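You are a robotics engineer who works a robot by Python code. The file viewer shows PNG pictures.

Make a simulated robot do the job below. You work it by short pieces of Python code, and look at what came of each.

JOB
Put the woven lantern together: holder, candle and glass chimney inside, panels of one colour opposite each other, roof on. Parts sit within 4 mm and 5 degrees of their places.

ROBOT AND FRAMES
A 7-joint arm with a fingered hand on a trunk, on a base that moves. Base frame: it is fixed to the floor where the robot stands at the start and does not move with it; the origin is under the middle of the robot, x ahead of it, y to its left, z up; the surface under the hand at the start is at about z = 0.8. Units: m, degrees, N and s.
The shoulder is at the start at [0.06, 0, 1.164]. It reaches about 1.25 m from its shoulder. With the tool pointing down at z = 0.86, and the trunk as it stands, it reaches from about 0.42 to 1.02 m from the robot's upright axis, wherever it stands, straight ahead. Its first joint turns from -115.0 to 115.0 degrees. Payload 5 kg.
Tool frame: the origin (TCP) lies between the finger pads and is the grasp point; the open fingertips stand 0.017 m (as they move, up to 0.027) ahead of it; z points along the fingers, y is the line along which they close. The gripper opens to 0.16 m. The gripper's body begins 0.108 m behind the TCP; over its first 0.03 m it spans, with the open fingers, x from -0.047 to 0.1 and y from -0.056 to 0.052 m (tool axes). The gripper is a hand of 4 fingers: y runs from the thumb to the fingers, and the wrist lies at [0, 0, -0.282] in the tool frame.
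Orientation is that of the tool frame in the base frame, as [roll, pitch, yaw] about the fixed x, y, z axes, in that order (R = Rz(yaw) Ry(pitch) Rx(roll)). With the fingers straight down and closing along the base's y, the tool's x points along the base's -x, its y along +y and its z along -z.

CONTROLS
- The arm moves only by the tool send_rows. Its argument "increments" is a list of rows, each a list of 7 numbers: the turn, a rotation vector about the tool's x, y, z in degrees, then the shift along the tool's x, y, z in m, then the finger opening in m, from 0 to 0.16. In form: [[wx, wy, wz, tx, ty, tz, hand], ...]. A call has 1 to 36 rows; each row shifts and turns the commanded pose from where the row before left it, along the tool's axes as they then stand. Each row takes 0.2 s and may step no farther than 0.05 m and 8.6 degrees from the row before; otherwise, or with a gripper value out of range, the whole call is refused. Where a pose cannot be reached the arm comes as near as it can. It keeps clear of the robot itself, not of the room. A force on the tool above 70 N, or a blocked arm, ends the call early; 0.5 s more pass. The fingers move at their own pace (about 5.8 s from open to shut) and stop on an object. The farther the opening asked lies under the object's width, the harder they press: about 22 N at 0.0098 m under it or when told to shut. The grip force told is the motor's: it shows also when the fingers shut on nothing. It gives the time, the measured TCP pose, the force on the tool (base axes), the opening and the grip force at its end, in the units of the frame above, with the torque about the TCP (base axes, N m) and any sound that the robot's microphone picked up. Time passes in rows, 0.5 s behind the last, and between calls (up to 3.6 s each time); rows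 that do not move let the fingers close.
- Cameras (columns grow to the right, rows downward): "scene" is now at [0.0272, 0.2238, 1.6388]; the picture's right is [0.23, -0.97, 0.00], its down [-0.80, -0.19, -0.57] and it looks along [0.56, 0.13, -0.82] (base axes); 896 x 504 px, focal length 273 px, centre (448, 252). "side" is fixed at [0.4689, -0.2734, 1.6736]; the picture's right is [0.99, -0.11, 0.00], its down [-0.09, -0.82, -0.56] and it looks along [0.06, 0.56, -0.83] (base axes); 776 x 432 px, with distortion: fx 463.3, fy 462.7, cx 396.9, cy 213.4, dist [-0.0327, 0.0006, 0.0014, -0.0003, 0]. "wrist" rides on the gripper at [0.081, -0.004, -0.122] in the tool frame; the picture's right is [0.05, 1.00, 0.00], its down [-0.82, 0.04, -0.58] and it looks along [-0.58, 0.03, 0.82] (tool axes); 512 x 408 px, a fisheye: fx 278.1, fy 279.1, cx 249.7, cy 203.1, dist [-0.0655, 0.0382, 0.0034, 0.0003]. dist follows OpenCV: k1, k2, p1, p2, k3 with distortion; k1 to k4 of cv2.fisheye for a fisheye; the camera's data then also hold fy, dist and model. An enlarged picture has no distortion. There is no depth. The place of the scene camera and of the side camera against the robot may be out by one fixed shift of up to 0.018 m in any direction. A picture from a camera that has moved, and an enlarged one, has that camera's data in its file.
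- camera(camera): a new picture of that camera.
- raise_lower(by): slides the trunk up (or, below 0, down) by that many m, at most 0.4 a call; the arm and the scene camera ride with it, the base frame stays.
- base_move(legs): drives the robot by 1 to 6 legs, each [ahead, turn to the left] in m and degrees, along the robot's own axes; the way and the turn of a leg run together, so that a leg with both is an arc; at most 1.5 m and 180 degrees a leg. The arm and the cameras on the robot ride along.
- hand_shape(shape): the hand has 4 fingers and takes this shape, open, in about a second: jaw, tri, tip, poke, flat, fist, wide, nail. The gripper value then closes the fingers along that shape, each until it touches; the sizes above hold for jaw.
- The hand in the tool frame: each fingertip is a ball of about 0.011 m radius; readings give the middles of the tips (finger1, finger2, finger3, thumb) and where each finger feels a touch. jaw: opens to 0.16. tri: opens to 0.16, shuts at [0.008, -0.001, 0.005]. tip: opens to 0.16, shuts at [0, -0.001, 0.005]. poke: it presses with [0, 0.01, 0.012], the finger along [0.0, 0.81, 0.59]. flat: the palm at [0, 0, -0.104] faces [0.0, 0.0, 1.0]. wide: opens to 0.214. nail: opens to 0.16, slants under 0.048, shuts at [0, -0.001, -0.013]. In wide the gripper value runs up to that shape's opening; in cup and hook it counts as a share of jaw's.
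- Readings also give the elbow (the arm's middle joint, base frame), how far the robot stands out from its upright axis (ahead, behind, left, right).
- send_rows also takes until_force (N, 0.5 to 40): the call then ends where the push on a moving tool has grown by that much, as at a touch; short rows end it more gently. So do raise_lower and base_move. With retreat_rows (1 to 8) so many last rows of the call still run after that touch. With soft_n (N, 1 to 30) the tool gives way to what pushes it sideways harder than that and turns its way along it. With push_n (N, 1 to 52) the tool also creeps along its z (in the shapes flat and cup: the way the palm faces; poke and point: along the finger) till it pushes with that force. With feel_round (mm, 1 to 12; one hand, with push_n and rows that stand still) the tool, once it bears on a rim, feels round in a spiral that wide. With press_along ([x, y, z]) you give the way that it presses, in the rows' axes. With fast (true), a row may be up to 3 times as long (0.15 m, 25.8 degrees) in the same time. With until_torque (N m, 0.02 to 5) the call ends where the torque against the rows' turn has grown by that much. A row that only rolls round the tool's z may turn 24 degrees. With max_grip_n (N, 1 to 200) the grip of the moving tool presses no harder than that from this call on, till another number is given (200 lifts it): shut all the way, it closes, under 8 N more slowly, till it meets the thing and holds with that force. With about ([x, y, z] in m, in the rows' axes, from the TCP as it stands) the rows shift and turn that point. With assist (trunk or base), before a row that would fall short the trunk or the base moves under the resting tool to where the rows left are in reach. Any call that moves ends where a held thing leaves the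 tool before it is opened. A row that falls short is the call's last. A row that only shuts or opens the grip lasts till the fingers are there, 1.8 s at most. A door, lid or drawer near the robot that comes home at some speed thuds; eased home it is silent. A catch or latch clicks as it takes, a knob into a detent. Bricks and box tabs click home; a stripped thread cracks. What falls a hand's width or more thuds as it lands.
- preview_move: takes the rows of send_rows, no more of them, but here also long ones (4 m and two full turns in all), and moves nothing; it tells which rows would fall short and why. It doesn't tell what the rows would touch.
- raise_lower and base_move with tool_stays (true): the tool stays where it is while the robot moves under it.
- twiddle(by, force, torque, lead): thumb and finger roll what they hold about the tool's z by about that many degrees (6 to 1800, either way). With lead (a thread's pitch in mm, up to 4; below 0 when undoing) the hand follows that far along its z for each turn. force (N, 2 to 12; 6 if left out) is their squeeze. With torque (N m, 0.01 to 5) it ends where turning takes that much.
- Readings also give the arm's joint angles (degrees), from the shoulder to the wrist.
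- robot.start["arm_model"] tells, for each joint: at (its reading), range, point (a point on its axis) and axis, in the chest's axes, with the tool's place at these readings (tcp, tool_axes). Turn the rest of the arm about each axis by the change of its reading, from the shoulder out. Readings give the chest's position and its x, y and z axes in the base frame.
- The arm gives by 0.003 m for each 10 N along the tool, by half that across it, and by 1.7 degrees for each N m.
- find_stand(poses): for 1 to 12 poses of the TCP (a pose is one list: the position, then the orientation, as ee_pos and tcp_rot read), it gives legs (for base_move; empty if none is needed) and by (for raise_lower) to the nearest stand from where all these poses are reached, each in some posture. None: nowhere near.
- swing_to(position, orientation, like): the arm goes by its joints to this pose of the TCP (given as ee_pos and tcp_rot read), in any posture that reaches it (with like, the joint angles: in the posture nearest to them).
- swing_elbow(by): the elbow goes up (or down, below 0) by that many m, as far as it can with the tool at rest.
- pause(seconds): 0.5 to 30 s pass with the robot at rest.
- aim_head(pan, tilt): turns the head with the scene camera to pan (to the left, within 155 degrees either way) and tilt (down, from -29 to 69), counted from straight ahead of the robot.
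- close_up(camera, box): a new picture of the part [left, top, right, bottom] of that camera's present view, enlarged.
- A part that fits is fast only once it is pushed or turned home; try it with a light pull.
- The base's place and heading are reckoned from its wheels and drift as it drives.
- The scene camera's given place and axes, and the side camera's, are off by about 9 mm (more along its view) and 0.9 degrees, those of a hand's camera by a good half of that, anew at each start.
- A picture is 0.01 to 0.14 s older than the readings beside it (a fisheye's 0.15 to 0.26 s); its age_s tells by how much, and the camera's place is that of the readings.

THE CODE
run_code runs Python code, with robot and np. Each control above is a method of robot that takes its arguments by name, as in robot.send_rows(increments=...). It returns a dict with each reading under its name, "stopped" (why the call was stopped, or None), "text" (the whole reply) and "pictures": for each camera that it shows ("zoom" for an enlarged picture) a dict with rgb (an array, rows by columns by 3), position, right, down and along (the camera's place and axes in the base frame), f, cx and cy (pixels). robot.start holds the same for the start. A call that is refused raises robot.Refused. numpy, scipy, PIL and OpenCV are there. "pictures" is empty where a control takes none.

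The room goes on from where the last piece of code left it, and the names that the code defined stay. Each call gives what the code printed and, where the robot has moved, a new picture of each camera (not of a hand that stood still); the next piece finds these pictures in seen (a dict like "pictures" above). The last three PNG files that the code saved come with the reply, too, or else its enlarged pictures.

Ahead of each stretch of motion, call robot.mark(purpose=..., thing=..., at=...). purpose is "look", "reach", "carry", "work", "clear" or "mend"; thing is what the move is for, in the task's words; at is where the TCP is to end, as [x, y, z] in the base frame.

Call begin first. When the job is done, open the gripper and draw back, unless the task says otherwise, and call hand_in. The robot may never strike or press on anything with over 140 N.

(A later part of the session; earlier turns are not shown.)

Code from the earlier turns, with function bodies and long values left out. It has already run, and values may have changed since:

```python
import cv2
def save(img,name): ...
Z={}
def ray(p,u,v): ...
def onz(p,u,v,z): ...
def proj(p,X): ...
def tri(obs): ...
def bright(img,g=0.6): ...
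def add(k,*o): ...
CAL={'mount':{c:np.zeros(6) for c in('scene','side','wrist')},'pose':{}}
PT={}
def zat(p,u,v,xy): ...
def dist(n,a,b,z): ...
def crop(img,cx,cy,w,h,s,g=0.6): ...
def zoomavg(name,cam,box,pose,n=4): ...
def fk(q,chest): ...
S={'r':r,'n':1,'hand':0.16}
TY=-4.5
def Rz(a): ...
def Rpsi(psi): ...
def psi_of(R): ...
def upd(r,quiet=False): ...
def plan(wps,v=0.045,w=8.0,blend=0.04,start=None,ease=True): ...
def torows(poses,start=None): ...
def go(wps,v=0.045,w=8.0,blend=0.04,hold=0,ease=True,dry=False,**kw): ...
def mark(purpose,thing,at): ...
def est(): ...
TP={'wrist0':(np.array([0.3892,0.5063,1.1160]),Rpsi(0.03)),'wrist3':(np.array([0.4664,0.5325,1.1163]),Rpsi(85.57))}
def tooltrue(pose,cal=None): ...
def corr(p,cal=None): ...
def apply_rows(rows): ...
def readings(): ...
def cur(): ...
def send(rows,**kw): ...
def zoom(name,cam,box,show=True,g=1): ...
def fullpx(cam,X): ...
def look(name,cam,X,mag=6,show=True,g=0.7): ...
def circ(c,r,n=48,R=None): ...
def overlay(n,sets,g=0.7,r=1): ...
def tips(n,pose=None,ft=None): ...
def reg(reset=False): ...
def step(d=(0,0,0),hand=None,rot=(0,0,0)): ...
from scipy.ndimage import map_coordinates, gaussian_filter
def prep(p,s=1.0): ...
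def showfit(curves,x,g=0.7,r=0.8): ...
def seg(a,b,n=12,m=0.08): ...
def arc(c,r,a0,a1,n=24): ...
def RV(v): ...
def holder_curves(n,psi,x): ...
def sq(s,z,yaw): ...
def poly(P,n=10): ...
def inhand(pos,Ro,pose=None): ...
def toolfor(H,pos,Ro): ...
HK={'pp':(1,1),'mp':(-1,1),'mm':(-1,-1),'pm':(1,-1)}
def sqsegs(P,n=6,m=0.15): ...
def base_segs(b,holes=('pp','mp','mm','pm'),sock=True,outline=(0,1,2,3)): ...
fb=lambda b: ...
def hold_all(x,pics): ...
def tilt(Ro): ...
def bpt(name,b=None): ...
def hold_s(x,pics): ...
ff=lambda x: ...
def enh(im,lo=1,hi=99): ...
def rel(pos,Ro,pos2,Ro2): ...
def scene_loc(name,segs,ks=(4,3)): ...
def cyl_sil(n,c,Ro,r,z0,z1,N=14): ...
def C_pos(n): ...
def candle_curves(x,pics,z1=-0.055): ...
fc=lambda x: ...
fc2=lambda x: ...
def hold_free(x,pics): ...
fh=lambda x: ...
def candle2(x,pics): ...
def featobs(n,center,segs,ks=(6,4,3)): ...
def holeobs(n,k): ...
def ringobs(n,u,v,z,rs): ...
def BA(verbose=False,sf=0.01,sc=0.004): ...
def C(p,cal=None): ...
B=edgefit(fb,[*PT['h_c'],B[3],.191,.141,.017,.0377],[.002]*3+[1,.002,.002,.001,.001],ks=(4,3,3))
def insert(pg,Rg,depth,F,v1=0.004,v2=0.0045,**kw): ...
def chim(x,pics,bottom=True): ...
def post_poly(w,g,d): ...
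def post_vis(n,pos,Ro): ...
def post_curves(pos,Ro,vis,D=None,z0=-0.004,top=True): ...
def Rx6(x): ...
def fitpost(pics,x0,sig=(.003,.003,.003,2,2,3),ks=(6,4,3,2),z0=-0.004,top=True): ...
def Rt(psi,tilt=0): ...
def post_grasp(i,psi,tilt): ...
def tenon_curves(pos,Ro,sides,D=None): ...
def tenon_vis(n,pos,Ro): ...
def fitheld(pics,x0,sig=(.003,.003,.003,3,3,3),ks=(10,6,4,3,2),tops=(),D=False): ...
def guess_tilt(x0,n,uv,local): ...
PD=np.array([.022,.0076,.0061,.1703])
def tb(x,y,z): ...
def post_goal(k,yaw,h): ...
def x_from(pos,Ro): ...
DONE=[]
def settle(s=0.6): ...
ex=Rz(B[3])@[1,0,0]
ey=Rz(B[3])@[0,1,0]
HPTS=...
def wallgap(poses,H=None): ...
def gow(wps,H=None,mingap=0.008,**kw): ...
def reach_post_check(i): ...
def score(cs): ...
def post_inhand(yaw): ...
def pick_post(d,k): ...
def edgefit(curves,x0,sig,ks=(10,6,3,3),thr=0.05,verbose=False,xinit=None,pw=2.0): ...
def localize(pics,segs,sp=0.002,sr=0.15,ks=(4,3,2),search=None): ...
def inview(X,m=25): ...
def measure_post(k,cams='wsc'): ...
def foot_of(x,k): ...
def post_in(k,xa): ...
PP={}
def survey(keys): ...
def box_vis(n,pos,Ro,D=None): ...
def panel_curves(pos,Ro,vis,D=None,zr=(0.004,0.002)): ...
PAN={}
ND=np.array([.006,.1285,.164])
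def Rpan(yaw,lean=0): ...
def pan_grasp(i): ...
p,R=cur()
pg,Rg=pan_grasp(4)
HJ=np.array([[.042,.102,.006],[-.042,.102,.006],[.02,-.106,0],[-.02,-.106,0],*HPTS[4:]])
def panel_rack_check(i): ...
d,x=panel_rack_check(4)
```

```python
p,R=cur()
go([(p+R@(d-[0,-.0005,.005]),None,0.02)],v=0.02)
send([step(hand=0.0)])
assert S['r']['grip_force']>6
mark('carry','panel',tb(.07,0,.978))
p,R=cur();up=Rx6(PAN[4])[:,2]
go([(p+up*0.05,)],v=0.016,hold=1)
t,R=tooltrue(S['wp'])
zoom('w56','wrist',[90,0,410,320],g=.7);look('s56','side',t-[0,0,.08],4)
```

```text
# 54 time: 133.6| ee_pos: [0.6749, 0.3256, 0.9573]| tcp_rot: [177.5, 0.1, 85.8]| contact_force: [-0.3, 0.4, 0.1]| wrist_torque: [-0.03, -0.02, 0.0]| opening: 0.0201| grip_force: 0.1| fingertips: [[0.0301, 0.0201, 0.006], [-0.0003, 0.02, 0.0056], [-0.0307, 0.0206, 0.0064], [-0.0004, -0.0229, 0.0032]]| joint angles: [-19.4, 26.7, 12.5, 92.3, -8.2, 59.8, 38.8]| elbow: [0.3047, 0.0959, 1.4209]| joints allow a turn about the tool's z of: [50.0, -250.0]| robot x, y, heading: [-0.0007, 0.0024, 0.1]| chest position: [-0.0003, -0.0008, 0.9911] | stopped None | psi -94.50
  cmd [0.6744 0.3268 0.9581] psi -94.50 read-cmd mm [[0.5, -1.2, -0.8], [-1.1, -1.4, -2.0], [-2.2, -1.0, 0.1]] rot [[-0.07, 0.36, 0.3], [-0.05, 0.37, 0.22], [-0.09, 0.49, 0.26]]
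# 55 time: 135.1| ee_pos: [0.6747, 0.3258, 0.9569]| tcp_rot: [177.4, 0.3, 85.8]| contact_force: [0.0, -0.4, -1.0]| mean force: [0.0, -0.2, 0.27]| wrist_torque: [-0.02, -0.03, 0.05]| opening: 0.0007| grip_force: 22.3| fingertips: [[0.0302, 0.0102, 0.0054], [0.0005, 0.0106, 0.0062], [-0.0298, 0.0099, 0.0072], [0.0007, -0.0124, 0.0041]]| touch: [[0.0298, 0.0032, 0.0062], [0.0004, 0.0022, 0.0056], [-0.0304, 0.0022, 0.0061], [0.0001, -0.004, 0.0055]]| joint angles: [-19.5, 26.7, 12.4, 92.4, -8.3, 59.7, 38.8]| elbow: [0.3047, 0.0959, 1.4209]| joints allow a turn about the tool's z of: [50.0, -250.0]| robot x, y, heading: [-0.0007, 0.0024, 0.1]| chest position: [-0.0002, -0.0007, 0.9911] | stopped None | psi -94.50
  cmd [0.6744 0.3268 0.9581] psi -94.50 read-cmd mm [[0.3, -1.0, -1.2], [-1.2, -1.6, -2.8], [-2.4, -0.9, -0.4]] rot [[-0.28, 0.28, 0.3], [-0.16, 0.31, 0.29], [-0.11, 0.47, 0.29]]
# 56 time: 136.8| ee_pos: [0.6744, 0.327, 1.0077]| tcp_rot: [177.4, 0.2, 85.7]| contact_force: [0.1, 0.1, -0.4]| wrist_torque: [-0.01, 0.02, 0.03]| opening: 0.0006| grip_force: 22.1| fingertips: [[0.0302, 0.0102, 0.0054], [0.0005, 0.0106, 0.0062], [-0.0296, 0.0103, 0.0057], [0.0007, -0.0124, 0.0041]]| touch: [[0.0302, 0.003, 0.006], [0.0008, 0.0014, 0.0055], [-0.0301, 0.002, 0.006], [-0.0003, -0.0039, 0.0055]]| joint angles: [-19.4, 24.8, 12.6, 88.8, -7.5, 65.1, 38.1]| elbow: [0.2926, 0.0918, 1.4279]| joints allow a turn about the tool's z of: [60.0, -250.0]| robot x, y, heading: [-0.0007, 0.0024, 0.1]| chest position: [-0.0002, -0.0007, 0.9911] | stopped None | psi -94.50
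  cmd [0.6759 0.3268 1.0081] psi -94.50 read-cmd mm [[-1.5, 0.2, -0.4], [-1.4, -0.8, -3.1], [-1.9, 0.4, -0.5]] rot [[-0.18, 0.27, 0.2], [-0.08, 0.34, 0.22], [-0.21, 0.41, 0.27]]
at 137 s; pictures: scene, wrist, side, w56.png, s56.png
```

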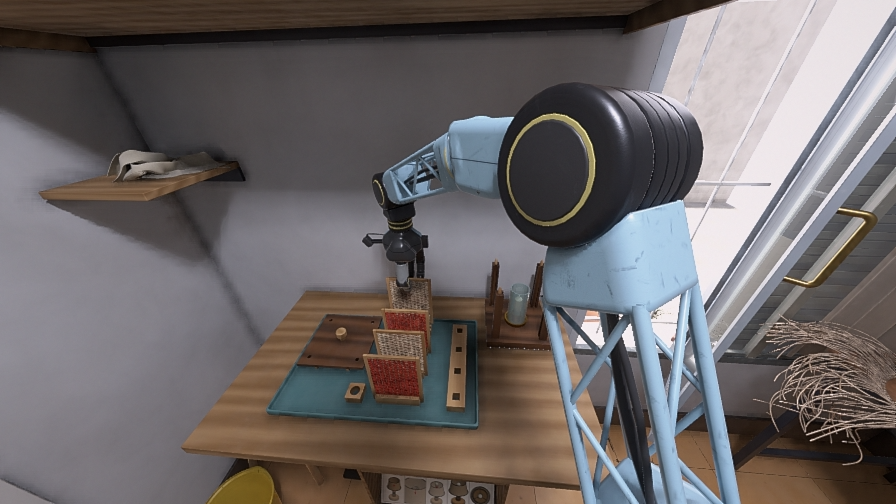

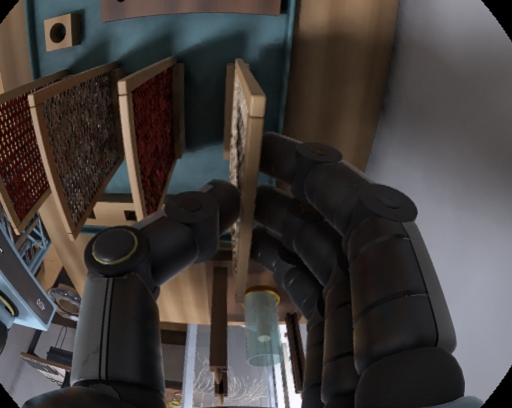

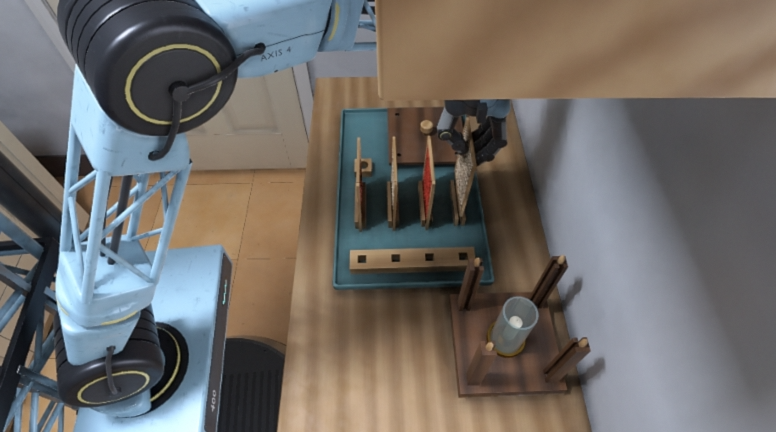

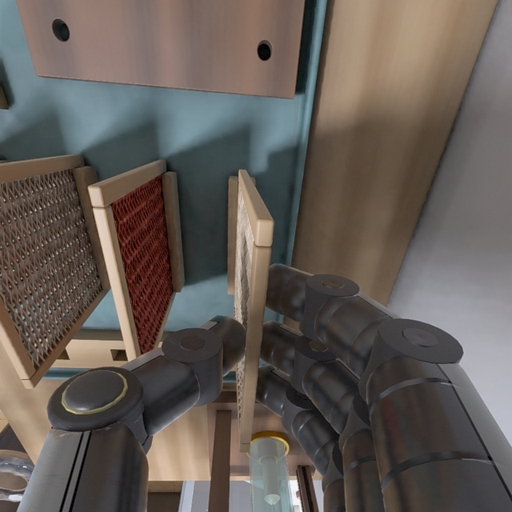

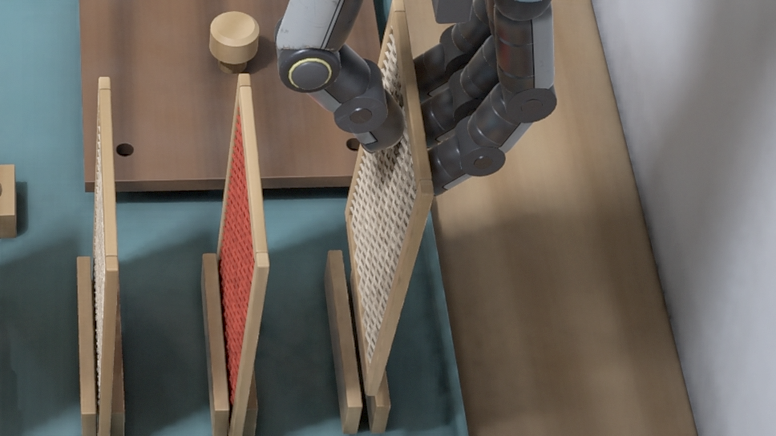

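```python
def panel_pics_w():
    t,R=tooltrue(S['wp']);n='w%d_n'%S['n']
    zoom(n,'wrist',[110,45,380,315],show=False);zoom(n+'2','wrist',[200,45,285,130],show=False);return [n,n+'2']
def fitpanel(pics,x0,sig=(.002,.002,.002,2,2,2),ks=(5,3,2),cands=None,drop=()):
    x0=np.array(x0,float);vis={m:[e for e in box_vis(m,x0[:3],Rx6(x0)) if (m[0],e[0]) not in drop] for m in pics}
    f=lambda x:panel_curves(x[:3],Rx6(x),vis)
    xi=max(cands,key=lambda x:score(f(x))) if cands is not None else None
    return edgefit(f,x0,sig,ks=ks,xinit=xi),f
def rot_about(x,c,rv): D=RV(rv);return x_from(c+D@(x[:3]-c),D@Rx6(x))
def panel_inhand(i,pose_closed):
    t,R=tooltrue(S['wp']);Ro=R@Rpan(TY,0).T@Rz(TY);c=t+R@[0,-.0005,.005]
    x0=x_from(c+Ro@[0,0,.02],Ro@RV([0,1e-3,0]));pics=panel_pics_w()
    cands=[rot_about(x0,c,R[:,0]*a)+[*(R[:,1]*dy+R[:,0]*dx),0,0,0] for a in np.arange(-3,3.1,.4) for dy in(-.001,0,.001) for dx in(-.001,0,.001)]
    x,f=fitpanel(pics,x0,cands=cands);print('inhand',x,(x[:3]+Rx6(x)@[0,0,-.02]-t)@R,S['fit']);save(np.hstack(showfit(f,x)),'c.png')
    return inhand(x[:3],Rx6(x)),x,pics
Hn,x,pics=panel_inhand(4,None)
look('c56','scene',x[:3]-[0,0,.05],6,show=False)
x2,f=fitpanel(['s56','c56'],x);print(x2,S['fit'])
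t,R=tooltrue(S['wp'])
ims=showfit(lambda x:f(x)+[('s56',np.vstack([seg([xx,y,0.0],[xx,y,-.1],21,0) for y in(.06,) for xx in(-.03,)])@R.T+t+x2[:3]-x_from(t+R@Hn[0],R@Hn[1])[:3])],x2)
save(crop(ims[0],440,218,360,436,2.3,1),'a.png');save(ims[1],'b.png')
```

```text
inhand [ 0.6742  0.3266  1.0211 -0.1685  2.1821 -5.1433] [-0.0001 -0.0011  0.0052] (334, 251, 158, 0.61)
[ 0.6759  0.3268  1.0231  0.0363  2.4304 -5.2925] (334, 320, 223, 0.5)
at 137 s; pictures: c.png, a.png, b.png
```

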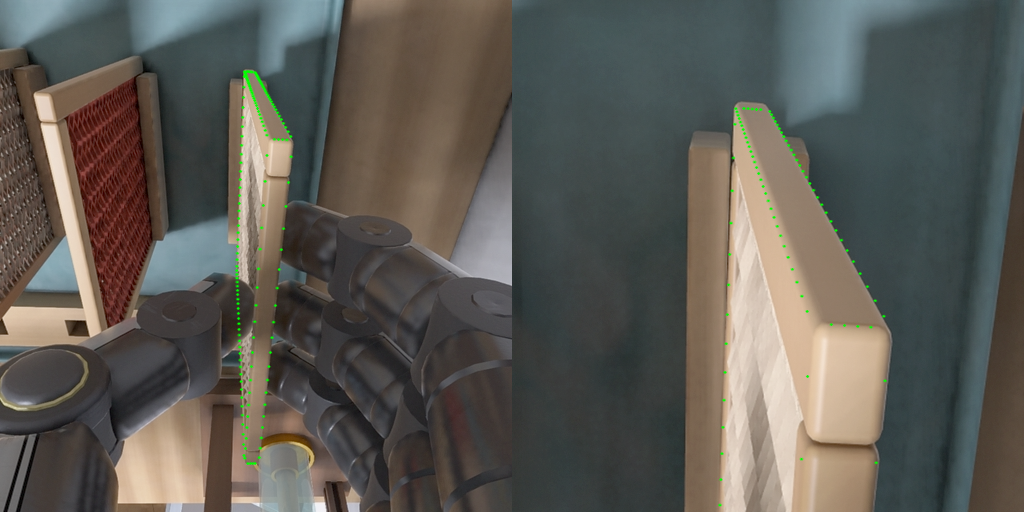

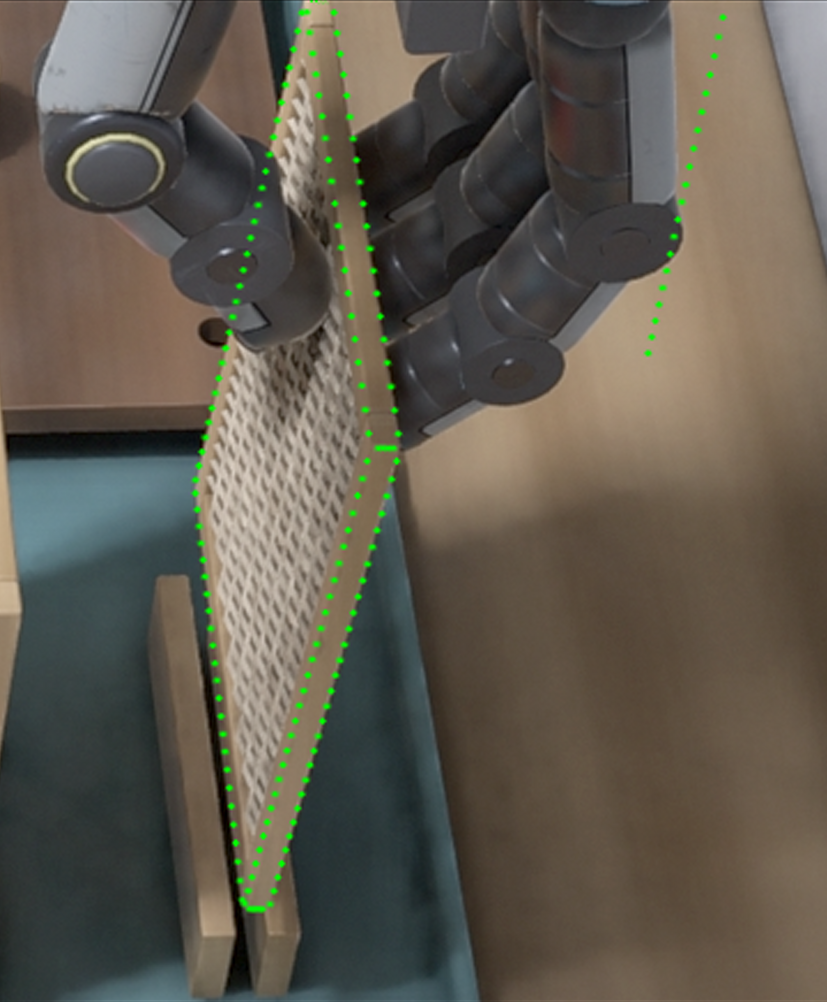

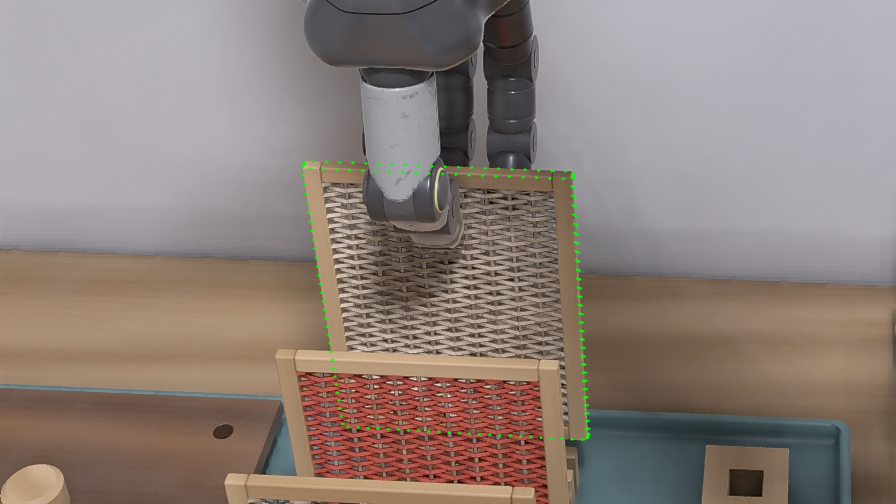

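```python
def wallpt(d,y,z): return B[:3]*[1,1,0]+ex*(B[5]/2+d)+np.multiply.outer(y,ey)+np.multiply.outer(z,[0,0,1.])
def lookavg(name,cam,X,mag,n=4):
    ims=[look(name,cam,X,mag,show=False)['rgb'].astype(float) for i in range(n)];Z[name]['rgb']=np.mean(ims,0);return Z[name]
look('c56_s','scene',B[:3]+[0,0,.08],5.2,show=False)
scene_loc('c56_s',base_segs(B,holes=[],sock=False)+[X for k in HK for _,X in post_curves(PP[k][:3],Rx6(PP[k]),{'c56_s':post_vis('c56_s',PP[k][:3],Rx6(PP[k]))})])
X=wallpt(.06,0.08,0.95)
lookavg('s_wl','side',X,2.2);lookavg('c_wl','scene',X,4.5)
yy,zz=np.meshgrid(np.arange(.28,-.14,-.001),np.arange(1.1,.79,-.001))
def rect(n,d):
    uv=proj(C(n),wallpt(d,yy,zz));return map_coordinates(np.log(Z[n]['rgb'].mean(2)+5),[uv[...,1],uv[...,0]],order=1,cval=np.nan)
rows=[]
for n in('s_wl','c_wl'):
    a=np.nan_to_num(rect(n,.06),nan=4.8);hp=gaussian_filter(a,1.5)-gaussian_filter(a,12);rows.append(np.hstack([enh(a),np.clip(128+hp*4000,0,255)]))
save(cv2.resize(np.vstack(rows).astype(np.uint8),None,fx=1.5,fy=1.5),'a.png')
print('brk',(PT['brk']-bpt('h_pp'))@ex)
X=tri([(C('c1_cab'),621,333),(C('s_chim'),490,212)])[0]
o,dd=ray(C('c1_cab'),568,336); yb=o+dd*((X-o)@ex)/(dd@ex)
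o,dd=ray(C('c4_cab'),255,209); Xb=o+dd*((yb-o)@ey)/(dd@ey); print('cab',(Xb-bpt('h_pp'))@ex)
for n,uv in [('s_base1',(690,0)),('s_base1',(770,325)),('c_base',(800,184)),('w4_r',(191,488)),('w8_pp',(425,510)),('w8_pm',(100,345))]: print('table edge',(onz(C(n),*uv,B[2]-0.0255)-bpt('h_pp'))@ex)
```

```text
loc scene56 [1.068  0.2139 0.58  ] [-0.0457  0.0921  0.0002] (888, 861, 605, 0.27)
brk 0.07353369318363287
cab 0.05751014121581466
table edge 0.06197234486315186
table edge 0.061422679960495496
table edge 0.05682445598883822
table edge 0.06013239259488926
table edge 0.061352495848807705
table edge 0.05793349065131003
at 137 s; pictures: a.png
```

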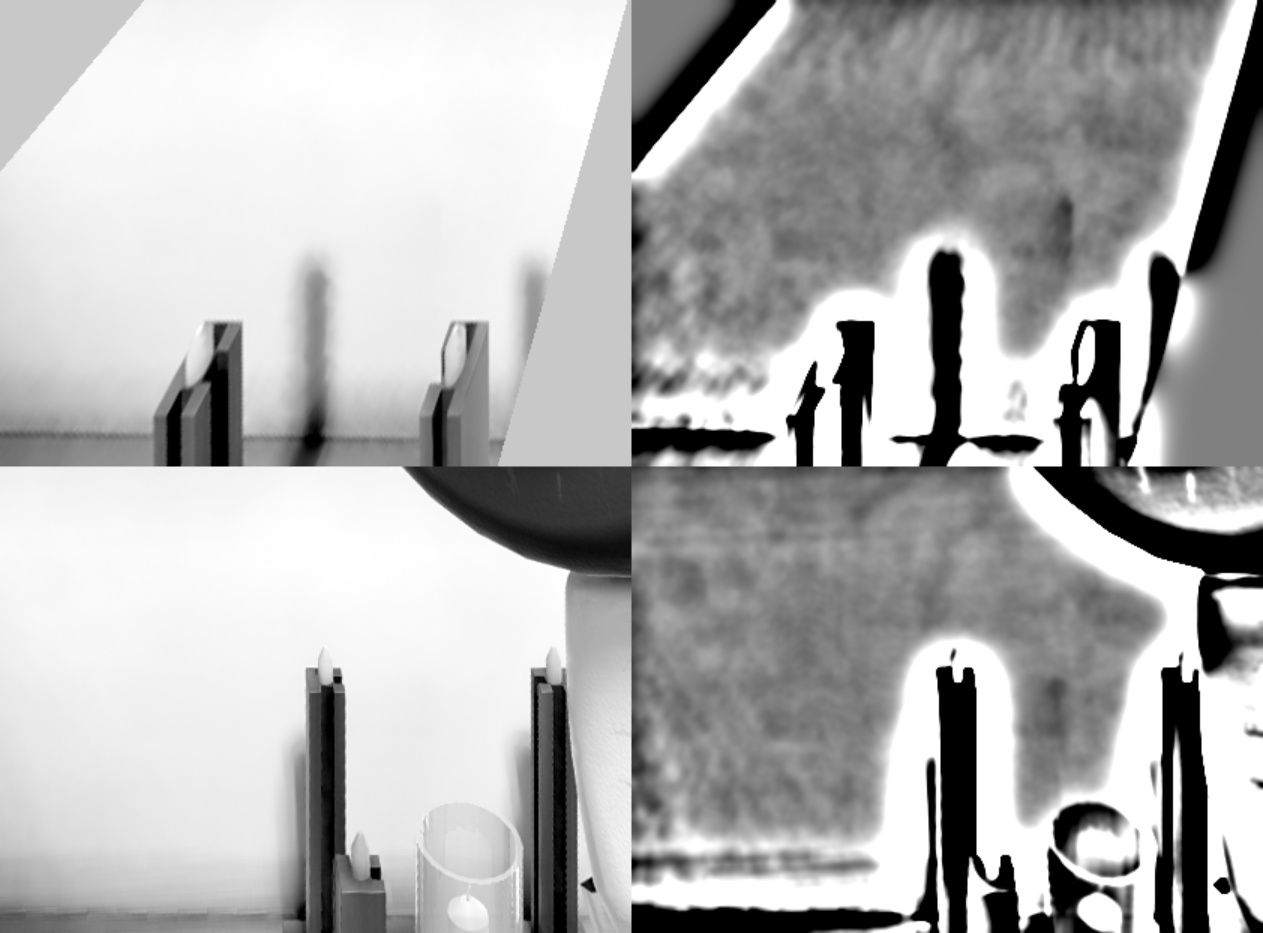

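```python
WALL=B[:3]@ex+B[5]/2+0.067
HC_=np.array([[.042,.061,-.04],[-.042,.061,-.04],[.02,-.075,-.05],[-.02,-.075,-.05],[.05,.056,-.11],[-.05,.056,-.11],[.1,.015,-.12],[-.07,0,-.15]])
SIDE={'far':('pp','pm'),'near':('mp','mm'),'left':('mp','pp'),'right':('mm','pm')}  # first post is on the camera's (+y local) side
def panel_goal(s,h):
    a,b=PP[SIDE[s][0]][:3],PP[SIDE[s][1]][:3];d=a-b
    return (a+b)/2+[0,0,ND[2]+h],Rz(np.degrees(np.arctan2(d[1],d[0]))-90)
xm=x.copy();xm[3:]=[0.0,2.3,-5.2];Hn=inhand(xm[:3],Rx6(xm))
pg,Rg=toolfor(Hn,*panel_goal('far',.023));p,R=cur()
wps=[(p+[0.005,0,.07],Rg),(tb(.035,.17,pg[2]+.018),),(pg+[-.002,0,.018],),(pg,)]
go(wps,dry=True)
gow(wps,H=HC_,mingap=.006,blend=0.04,v=0.032,hold=2)
```

```text
13 rows every row is in reach
fingertips at the last pose, as now bent (base frame): [[0.786, 0.024, 1.166], [0.784, -0.006, 1.166], [0.782, -0.036, 1.166], [0.76, -0.004, 1.166]]
wall gap 0.008795945559738616
# 57 time: 140.8| ee_pos: [0.7726, -0.0069, 1.1704]| tcp_rot: [175.5, 0.4, 86.6]| contact_force: [-0.1, -0.2, -0.7]| mean force: [-0.07, -0.11, -0.4]| wrist_torque: [0.01, 0.02, 0.02]| opening: 0.0007| grip_force: 22.0| fingertips: [[0.0302, 0.0102, 0.0054], [0.0005, 0.0106, 0.0062], [-0.0296, 0.0103, 0.0057], [0.0007, -0.0124, 0.0041]]| touch: [[0.0307, 0.0025, 0.0053], [0.0001, 0.0016, 0.0048], [-0.0297, 0.0027, 0.0042], [0.0006, -0.0041, 0.0049]]| joint angles: [5.7, 22.3, 8.0, 71.7, -3.8, 81.8, 5.5]| elbow: [0.2869, -0.0168, 1.4412]| joints allow a turn about the tool's z of: [180.0, -180.0]| robot x, y, heading: [-0.0007, 0.0024, 0.1]| chest position: [-0.0, -0.0005, 0.9932] | stopped None | psi -93.54
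  cmd [ 0.7714 -0.0065  1.1717] psi -93.54 read-cmd mm [[1.2, -0.4, -1.3], [1.3, -0.9, -1.3], [0.7, 0.8, -0.8]] rot [[-0.38, 0.35, 0.14], [-0.3, 0.39, 0.01], [-0.37, 0.41, -0.02]]
at 141 s; pictures: scene, wrist, side
```

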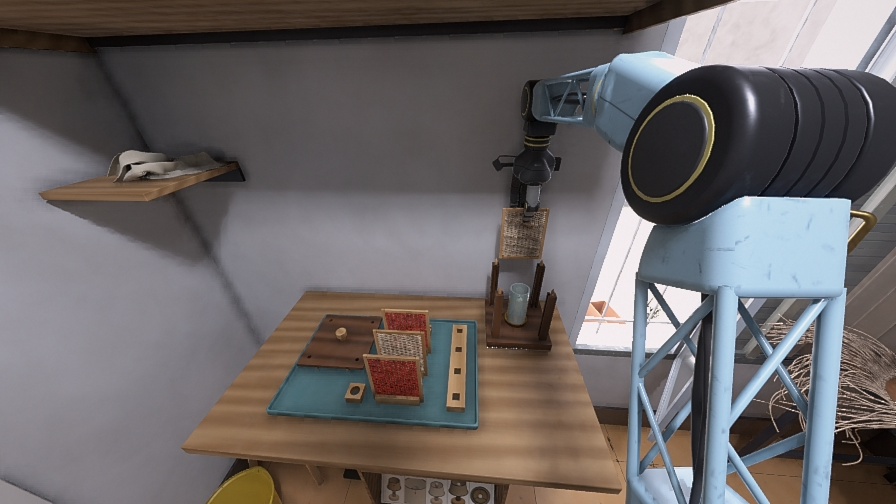

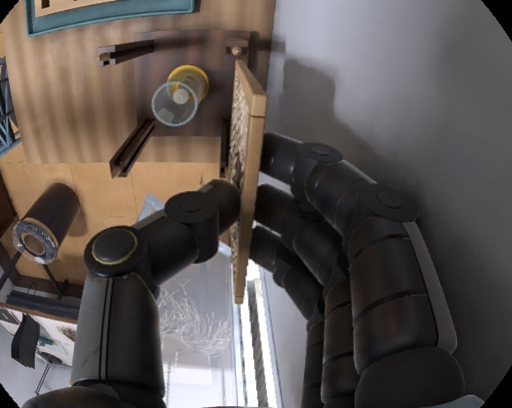

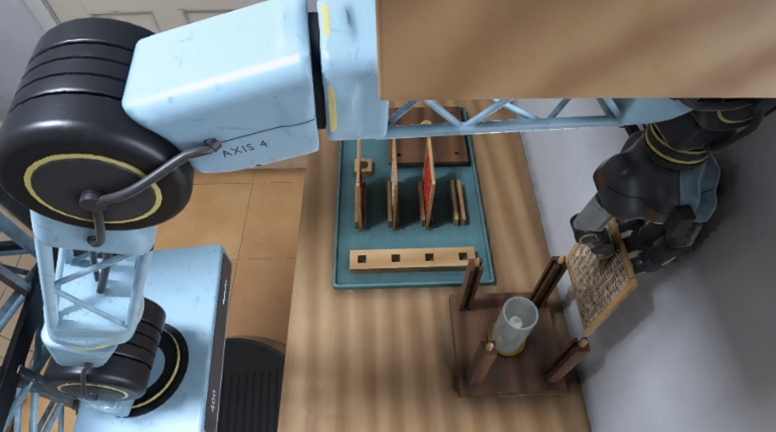

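```python
RR=0.001
def sil_edges(n,pos,Ro):
    o=(C_pos(n)-pos)@Ro+[0,0,ND[2]/2];h=ND/2;E=[]
    for ax in range(3):
        i,j=[k for k in range(3) if k!=ax]
        for si in(1,-1):
            for sj in(1,-1):
                if (si*o[i]>h[i])!=(sj*o[j]>h[j]): E.append((ax,i,si,j,sj))
    return E
def panel_sil(pos,Ro,vis,O,D=None):
    h=(ND if D is None else D)/2;out=[]
    for n,E in vis.items():
        o=(O[n]-pos)@Ro+[0,0,h[2]]
        for ax,i,si,j,sj in E:
            q=np.zeros(3);q[i]=si*(h[i]-RR);q[j]=sj*(h[j]-RR);e=np.eye(3)[ax];nn=np.cross(o-q,e);nn/=np.linalg.norm(nn)
            if nn[i]*si+nn[j]*sj<0: nn=-nn
            q=q+RR*nn-[0,0,h[2]];out.append((n,seg(q-e*(h[ax]-.0015),q+e*(h[ax]-.0015),[6,24,30][ax],0)@Ro.T+pos))
    return out
def fitpanel(pics,x0,sig=(.002,.002,.002,2,2,2),ks=(5,3,2),cands=None,D=False):
    x0=np.array(x0,float);xi=None;O={m:C_pos(m) for m in pics}
    if cands is not None: xi=max(cands,key=lambda x:score(panel_sil(x[:3],Rx6(x),{m:sil_edges(m,x0[:3],Rx6(x0)) for m in pics},O)))
    xv=x0 if xi is None else xi;vis={m:sil_edges(m,xv[:3],Rx6(xv)) for m in pics}
    f=lambda x:panel_sil(x[:3],Rx6(x),vis,O,x[6:] if D else None)
    return edgefit(f,[*x0,*(ND if D else [])],[*sig,*([.0005,.002,.002] if D else [])],ks=ks,xinit=xi),f
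def posts_segs(n,keys=HK,pin=True):
    out=[]
    for k in keys:
        out+=[X for _,X in post_curves(PP[k][:3],Rx6(PP[k]),{n:post_vis(n,PP[k][:3],Rx6(PP[k]))})]
    return out
def panel_err(x,s):
    g,Rg=panel_goal(s,0);g=g-[0,0,ND[2]]
    return np.array([(x[:3]+Rx6(x)@[0,sg*ND[1]/2,-ND[2]]-g)@Rg-[0,sg*ND[1]/2,0] for sg in(1,-1)])
def measure_panel(s,cams='wsc',D=False):
    n=S['n'];CAL['pose'].pop(S['wp'],None);ka,kb=SIDE[s];mid=(PP[ka][:3]+PP[kb][:3])/2
    end={k:PP[k][:3]*.9+mid*.1+[0,0,.008] for k in(ka,kb)}
    wp_=[]
    for k in HK:
        if k!=kb and inview(PP[k][:3],8): look(f'w{n}_{k}','wrist',end.get(k,PP[k][:3]),6,show=False);wp_.append(f'w{n}_{k}')
    zoom(f'w{n}_n','wrist',[110,30,395,315],show=False)
    localize(wp_,posts_segs(wp_[0],[k for k in HK if k!=kb])+base_segs(B,holes=[],sock=False))
    t,R=tooltrue(S['wp']);x0=x_from(t+R@Hn[0],R@Hn[1])
    look(f'c{n}_n','scene',mid+[0,0,.03],6,show=False);scene_loc(f'c{n}_n',posts_segs(f'c{n}_n'))
    for k in(ka,kb): look(f's{n}_{k}','side',end[k]*.7+mid*.3+[0,0,.02],6,show=False)
    P={'w':[f'w{n}_{ka}',f'w{n}_n'],'s':[f's{n}_{ka}',f's{n}_{kb}'],'c':[f'c{n}_n']}
    xw,f=fitpanel(P['w'],x0,sig=(.001,.001,.001,1,1,1));print('w  ',xw[3:],(panel_err(xw,s)*1000).round(2).tolist(),S['fit'])
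    if 's' in cams and 'c' in cams:
        xs,f=fitpanel(P['s']+P['c'],xw,ks=(6,4,3,2));print('sc ',xs[3:],(panel_err(xs,s)*1000).round(2).tolist(),S['fit'])
    pics=sum([P[c] for c in cams],[])
    xa,f=fitpanel(pics,xw,ks=(6,4,3,2),D=D);print('all',xa[3:],(panel_err(xa,s)*1000).round(2).tolist(),S['fit'])
    out=[];raw=[];cs=f(xa)
    for m,k in [(f'w{n}_{ka}',ka),(f's{n}_{ka}',ka),(f's{n}_{kb}',kb),(f'c{n}_n',ka),(f'c{n}_n',kb)]:
        im=overlay(m,[np.vstack(posts_segs(m,[ka,kb]))]+([np.vstack([X for q,X in cs if q==m])] if m in pics else []),r=.5)
        u,v=proj(C(m),end[k]);sc_={'w':1.8,'s':2,'c':3}[m[0]];out.append(crop(im,u,v,306/sc_+.01,306/sc_+.01,sc_,1)[:306,:306]);raw.append(crop(Z[m]['rgb'],u,v,306/sc_+.01,306/sc_+.01,sc_,.55)[:306,:306])
    save(np.vstack([np.hstack(out),np.hstack(raw)]),'a.png')
    return xa
xa=measure_panel('far',D=True)
```

```text
loc wrist57 [1.6784 0.1134 0.5418] [-0.004  -0.0429  0.0556] (784, 690, 547, 0.49)
  loc scene57 [1.0424 0.1419 0.6052] [-0.0381  0.101  -0.0081] (672, 459, 365, 0.26)
w   [-0.7628  0.4732 -4.8061] [[2.19, -1.54, 21.97], [1.44, -1.53, 23.76]] (240, 165, 137, 0.25)
sc  [-1.066   0.851  -5.0908] [[2.07, -2.42, 21.59], [0.69, -2.39, 24.14]] (360, 183, 157, 0.25)
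all [-0.8053  0.458  -4.9322  0.006   0.1285  0.1657] [[2.39, -1.85, 22.7], [1.36, -1.83, 24.59]] (600, 348, 291, 0.27)
at 141 s; pictures: a.png
```

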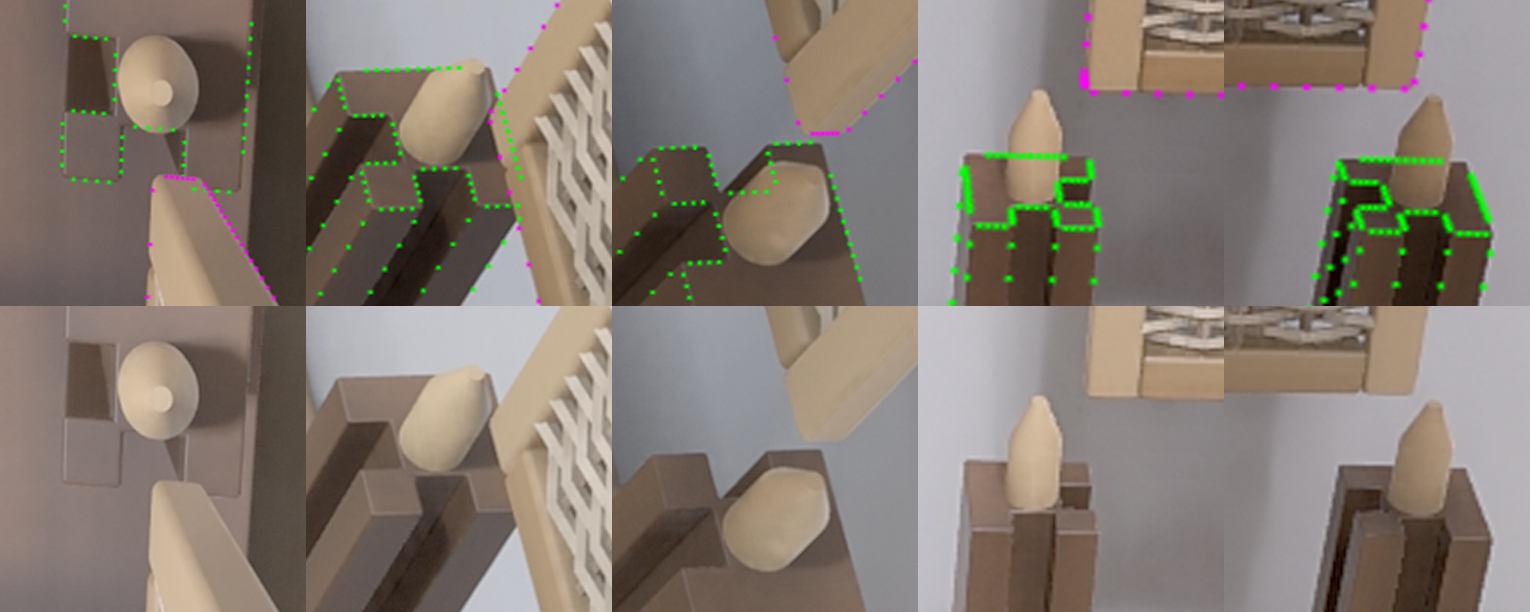

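```python
ND[2]=0.165
def panel_move(xa,s,h,rot=True):
    global Hn
    g,Rg_=panel_goal(s,h)
    if not rot:
        Rg_=RV([xa[3],xa[4],0])@Rz(np.degrees(np.arctan2(Rg_[1,0],Rg_[0,0])) if rot is None else xa[5]);g=g-[0,0,ND[2]]+Rg_@[0,0,ND[2]]
    pg,Rg=rel(xa[:3],Rx6(xa),g,Rg_)
    go([(pg,Rg)],v=0.004,ease=False,hold=2)
xb=xa[:6].copy();xb[2]-=0.0007;xb[3]=-0.88;xb[4]=0.55
Hn=inhand(xb[:3],Rx6(xa[:6]))
panel_move(xb,'far',0.015)
xa=measure_panel('far')
```

```text
# 58 time: 141.6| ee_pos: [0.7703, -0.0051, 1.1643]| tcp_rot: [174.8, -0.6, 87.1]| contact_force: [0.4, 0.6, 0.1]| mean force: [0.52, -0.19, -0.69]| wrist_torque: [-0.04, 0.03, -0.02]| opening: 0.0007| grip_force: 22.0| fingertips: [[0.0302, 0.0102, 0.0054], [0.0005, 0.0106, 0.0062], [-0.0296, 0.0103, 0.0057], [0.0007, -0.0124, 0.0041]]| touch: [[0.0306, 0.0033, 0.0063], [0.0001, 0.0025, 0.0042], [-0.0303, 0.0022, 0.005], [0.0006, -0.0037, 0.0054]]| joint angles: [6.3, 21.4, 8.3, 74.0, -2.8, 79.6, 4.6]| elbow: [0.2782, -0.0195, 1.4438]| joints allow a turn about the tool's z of: [180.0, -180.0]| robot x, y, heading: [-0.0007, 0.0024, 0.1]| chest position: [0.0001, -0.0004, 0.9932] | stopped None | psi -93.16
  cmd [ 0.7685 -0.0066  1.1648] psi -93.16 read-cmd mm [[1.8, 1.5, -0.5], [1.1, 1.2, -1.7], [-0.2, 1.3, -0.0]] rot [[-0.3, 0.13, 0.18], [-0.24, 0.16, 0.18], [-0.36, 0.21, 0.07]]
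  loc wrist58 [ 1.9753 -0.5295  0.5696] [-0.0098 -0.0984  0.0467] (784, 686, 529, 0.47)
  loc scene58 [0.98   0.0707 0.6483] [-0.0331  0.0908 -0.0052] (672, 458, 363, 0.25)
w   [ 0.1768 -0.3006 -4.3863] [[0.7, 1.56, 15.86], [0.89, 1.57, 15.41]] (240, 166, 146, 0.24)
sc  [ 0.0604 -0.1364 -4.4675] [[0.46, 1.51, 15.43], [0.47, 1.51, 15.27]] (360, 191, 167, 0.25)
all [ 0.135  -0.248  -4.4406] [[0.55, 1.59, 15.49], [0.61, 1.59, 15.14]] (600, 357, 293, 0.28)
at 142 s; pictures: scene, wrist, side, a.png
```

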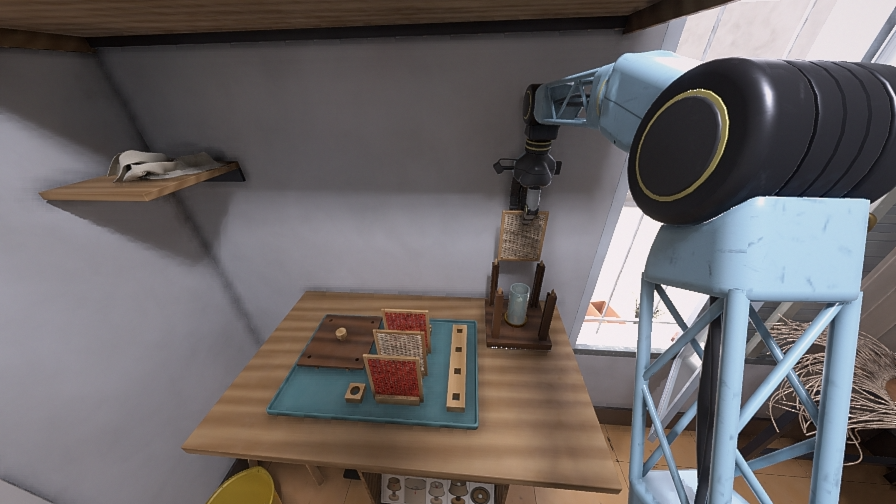

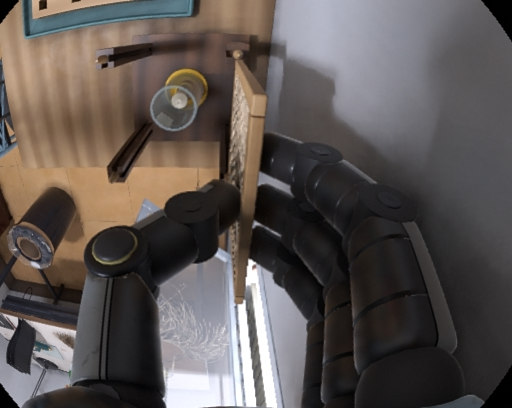

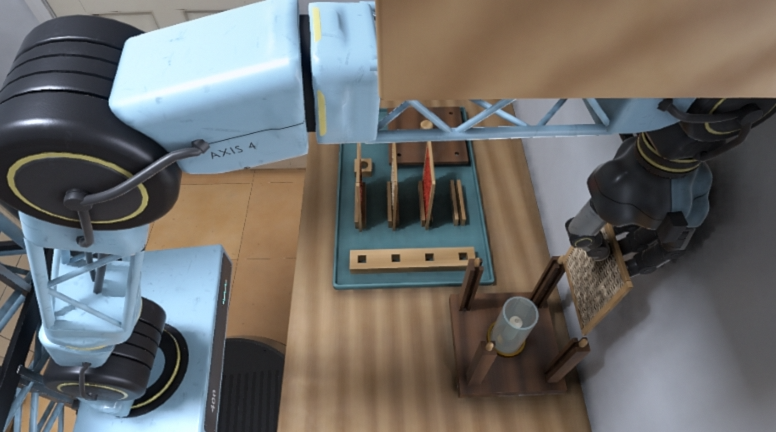

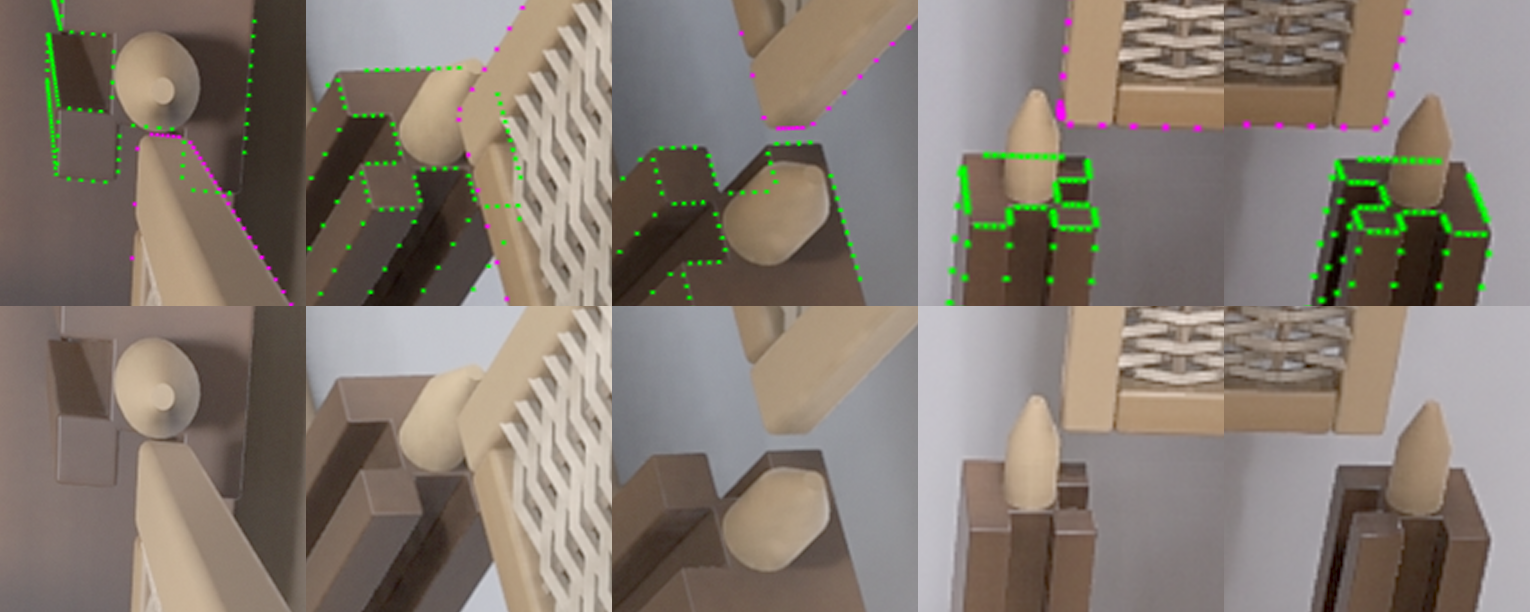

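```python
def panel_shift(xa,s,h,yaw=0):
    e=panel_err(xa,s).mean(0);Rg_=panel_goal(s,0)[1];dl=Rg_@[-e[0],-e[1],0];dz=h-e[2];n=max(1,int(np.ceil(abs(dz+.001)/.004)))
    send([step(dl+[0,0,-.001],rot=(0,0,yaw))]+[step([0,0,(dz+.001)/n])]*n+[step()]*2)
panel_shift(xa,'far',0.003)
xa=measure_panel('far')
```

```text
# 59 time: 142.9| ee_pos: [0.771, -0.0073, 1.1522]| tcp_rot: [174.8, -0.6, 87.1]| contact_force: [0.5, -0.4, -0.6]| mean force: [0.01, 0.51, -0.72]| wrist_torque: [-0.01, 0.02, 0.0]| opening: 0.0007| grip_force: 22.1| fingertips: [[0.0302, 0.0102, 0.0054], [0.0005, 0.0106, 0.0062], [-0.0296, 0.0103, 0.0057], [0.0007, -0.0124, 0.0041]]| touch: [[0.0312, 0.0027, 0.0067], [-0.0002, 0.0013, 0.005], [-0.0301, 0.0017, 0.005], [0.0002, -0.0039, 0.0051]]| joint angles: [6.5, 21.4, 8.2, 75.5, -2.8, 78.1, 4.5]| elbow: [0.2803, -0.0182, 1.4439]| joints allow a turn about the tool's z of: [180.0, -180.0]| robot x, y, heading: [-0.0007, 0.0024, 0.1]| chest position: [-0.0, -0.0005, 0.9932] | stopped None | psi -93.16
  cmd [ 0.7678 -0.0081  1.1525] psi -93.16 read-cmd mm [[3.2, 0.8, -0.3], [1.6, -0.2, -1.5], [0.9, 1.2, -0.8]] rot [[-0.3, 0.13, 0.18], [-0.28, 0.16, 0.06], [-0.34, 0.21, 0.11]]
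  loc wrist59 [ 0.9191 -0.1731  0.5366] [ 0.0482 -0.1163  0.0448] (780, 680, 551, 0.5)
  loc scene59 [0.9511 0.0208 0.6608] [-0.0189  0.0915  0.0048] (672, 457, 346, 0.27)
w   [ 0.1938 -0.3911 -4.2695] [[-0.07, -0.25, 3.53], [0.39, -0.25, 3.03]] (240, 164, 141, 0.25)
sc  [ 0.0563 -0.1546 -4.436 ] [[0.2, -0.57, 3.46], [0.28, -0.57, 3.3]] (360, 223, 181, 0.25)
all [ 0.1999 -0.3617 -4.1694] [[-0.07, -0.3, 3.7], [0.6, -0.3, 3.19]] (600, 388, 290, 0.48)
at 143 s; pictures: scene, wrist, side, a.png
```

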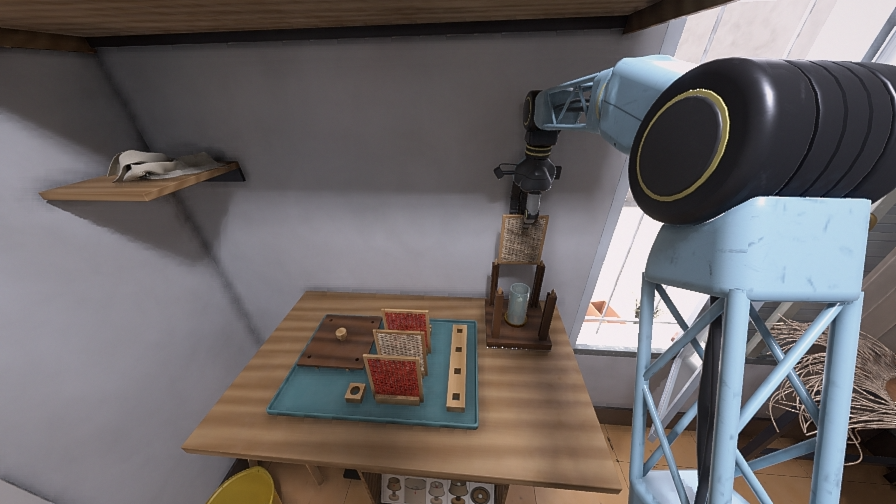

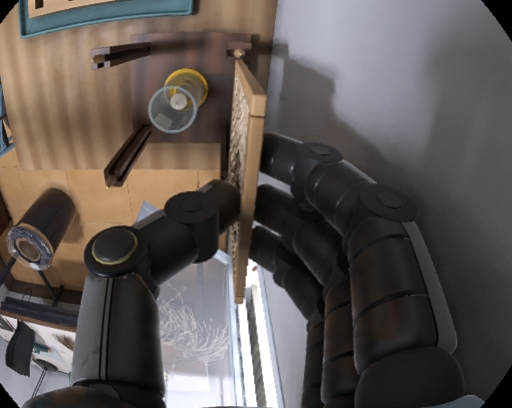

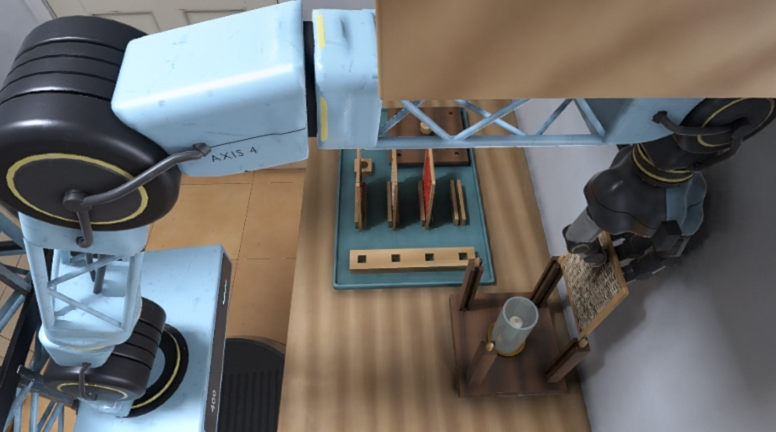

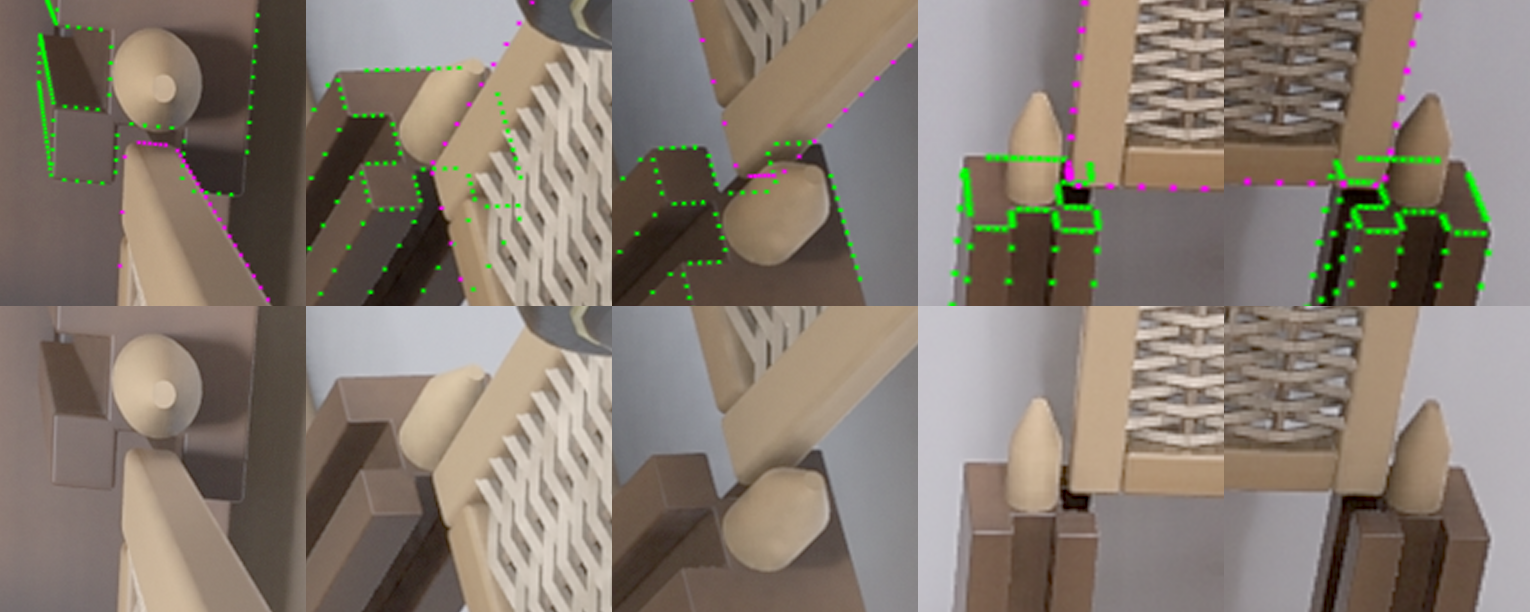

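```python
def panel_in(xa,s,F=4.5,fix=True):
    e=panel_err(xa,s).mean(0);Rg_=panel_goal(s,0)[1];dl=Rg_@[-e[0],-e[1],0]*(1 if fix else 0);z0=TP[S['wp']][0][2]
    lean=-(Rx6(xa)@[0,0,.145])*[1,1,0]*0.7
    rows=[step(dl+[0,0,-.0005])]+[step([0,0,-.0025])]*3+[step(lean/16+[0,0,-.01])]*16+[step([0,0,-.003])]*4
    send(rows,until_force=F);sk=z0-TP[S['wp']][0][2];print('sank',sk,'expected',e[2]+PD[3]);return sk>e[2]+PD[3]-.003
xb=xa.copy();xb[3:5]=0.1,-0.2;xb[:3]+=(Rx6(xa)-Rx6(xb))@[0,0,-ND[2]]
print(panel_in(xb,'far'))
look('s60','side',tb(.07,0,.93),4);look('c60','scene',tb(.07,0,.93),6)
```

```text
# 60 time: 151.4| ee_pos: [0.769, -0.0055, 0.9784]| tcp_rot: [174.8, -0.6, 87.1]| contact_force: [-1.4, 0.4, 1.3]| wrist_torque: [-0.01, -0.02, 0.01]| opening: 0.0005| grip_force: 21.9| fingertips: [[0.0302, 0.0102, 0.0054], [-0.0001, 0.0103, 0.0061], [-0.0296, 0.009, 0.0067], [0.0007, -0.0124, 0.0041]]| touch: [[0.0314, 0.0027, 0.0057], [-0.0001, 0.0015, 0.005], [-0.0301, 0.0007, 0.0056], [0.0004, -0.004, 0.0048]]| joint angles: [6.0, 25.3, 7.4, 91.5, -3.4, 58.3, 5.1]| elbow: [0.3103, -0.0206, 1.4271]| joints allow a turn about the tool's z of: [180.0, -140.0]| robot x, y, heading: [-0.0007, 0.0024, 0.1]| chest position: [-0.0, -0.0005, 0.9931]| stopped in row 24: the force on the tool changed by as much as was asked; the commanded pose now lies on the row's line, as far along as the tool got | stopped stopped in row 24: the force on the tool changed by as much as was asked; the commanded pose now lies on the row's line, as far along as the tool got | psi -93.16
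  cmd [ 0.7678 -0.0052  0.9784] psi -92.95 read-cmd mm [[1.2, -0.3, 0.0], [-0.2, -0.3, -0.4], [-0.9, 0.8, 0.7]] rot [[0.03, -0.09, -0.0], [0.02, 0.02, 0.03], [-0.06, 0.06, -0.04]]
sank 0.17308793163629588 expected 0.17374290409457338
True
at 151 s; pictures: scene, wrist, side, s60.png, c60.png
```

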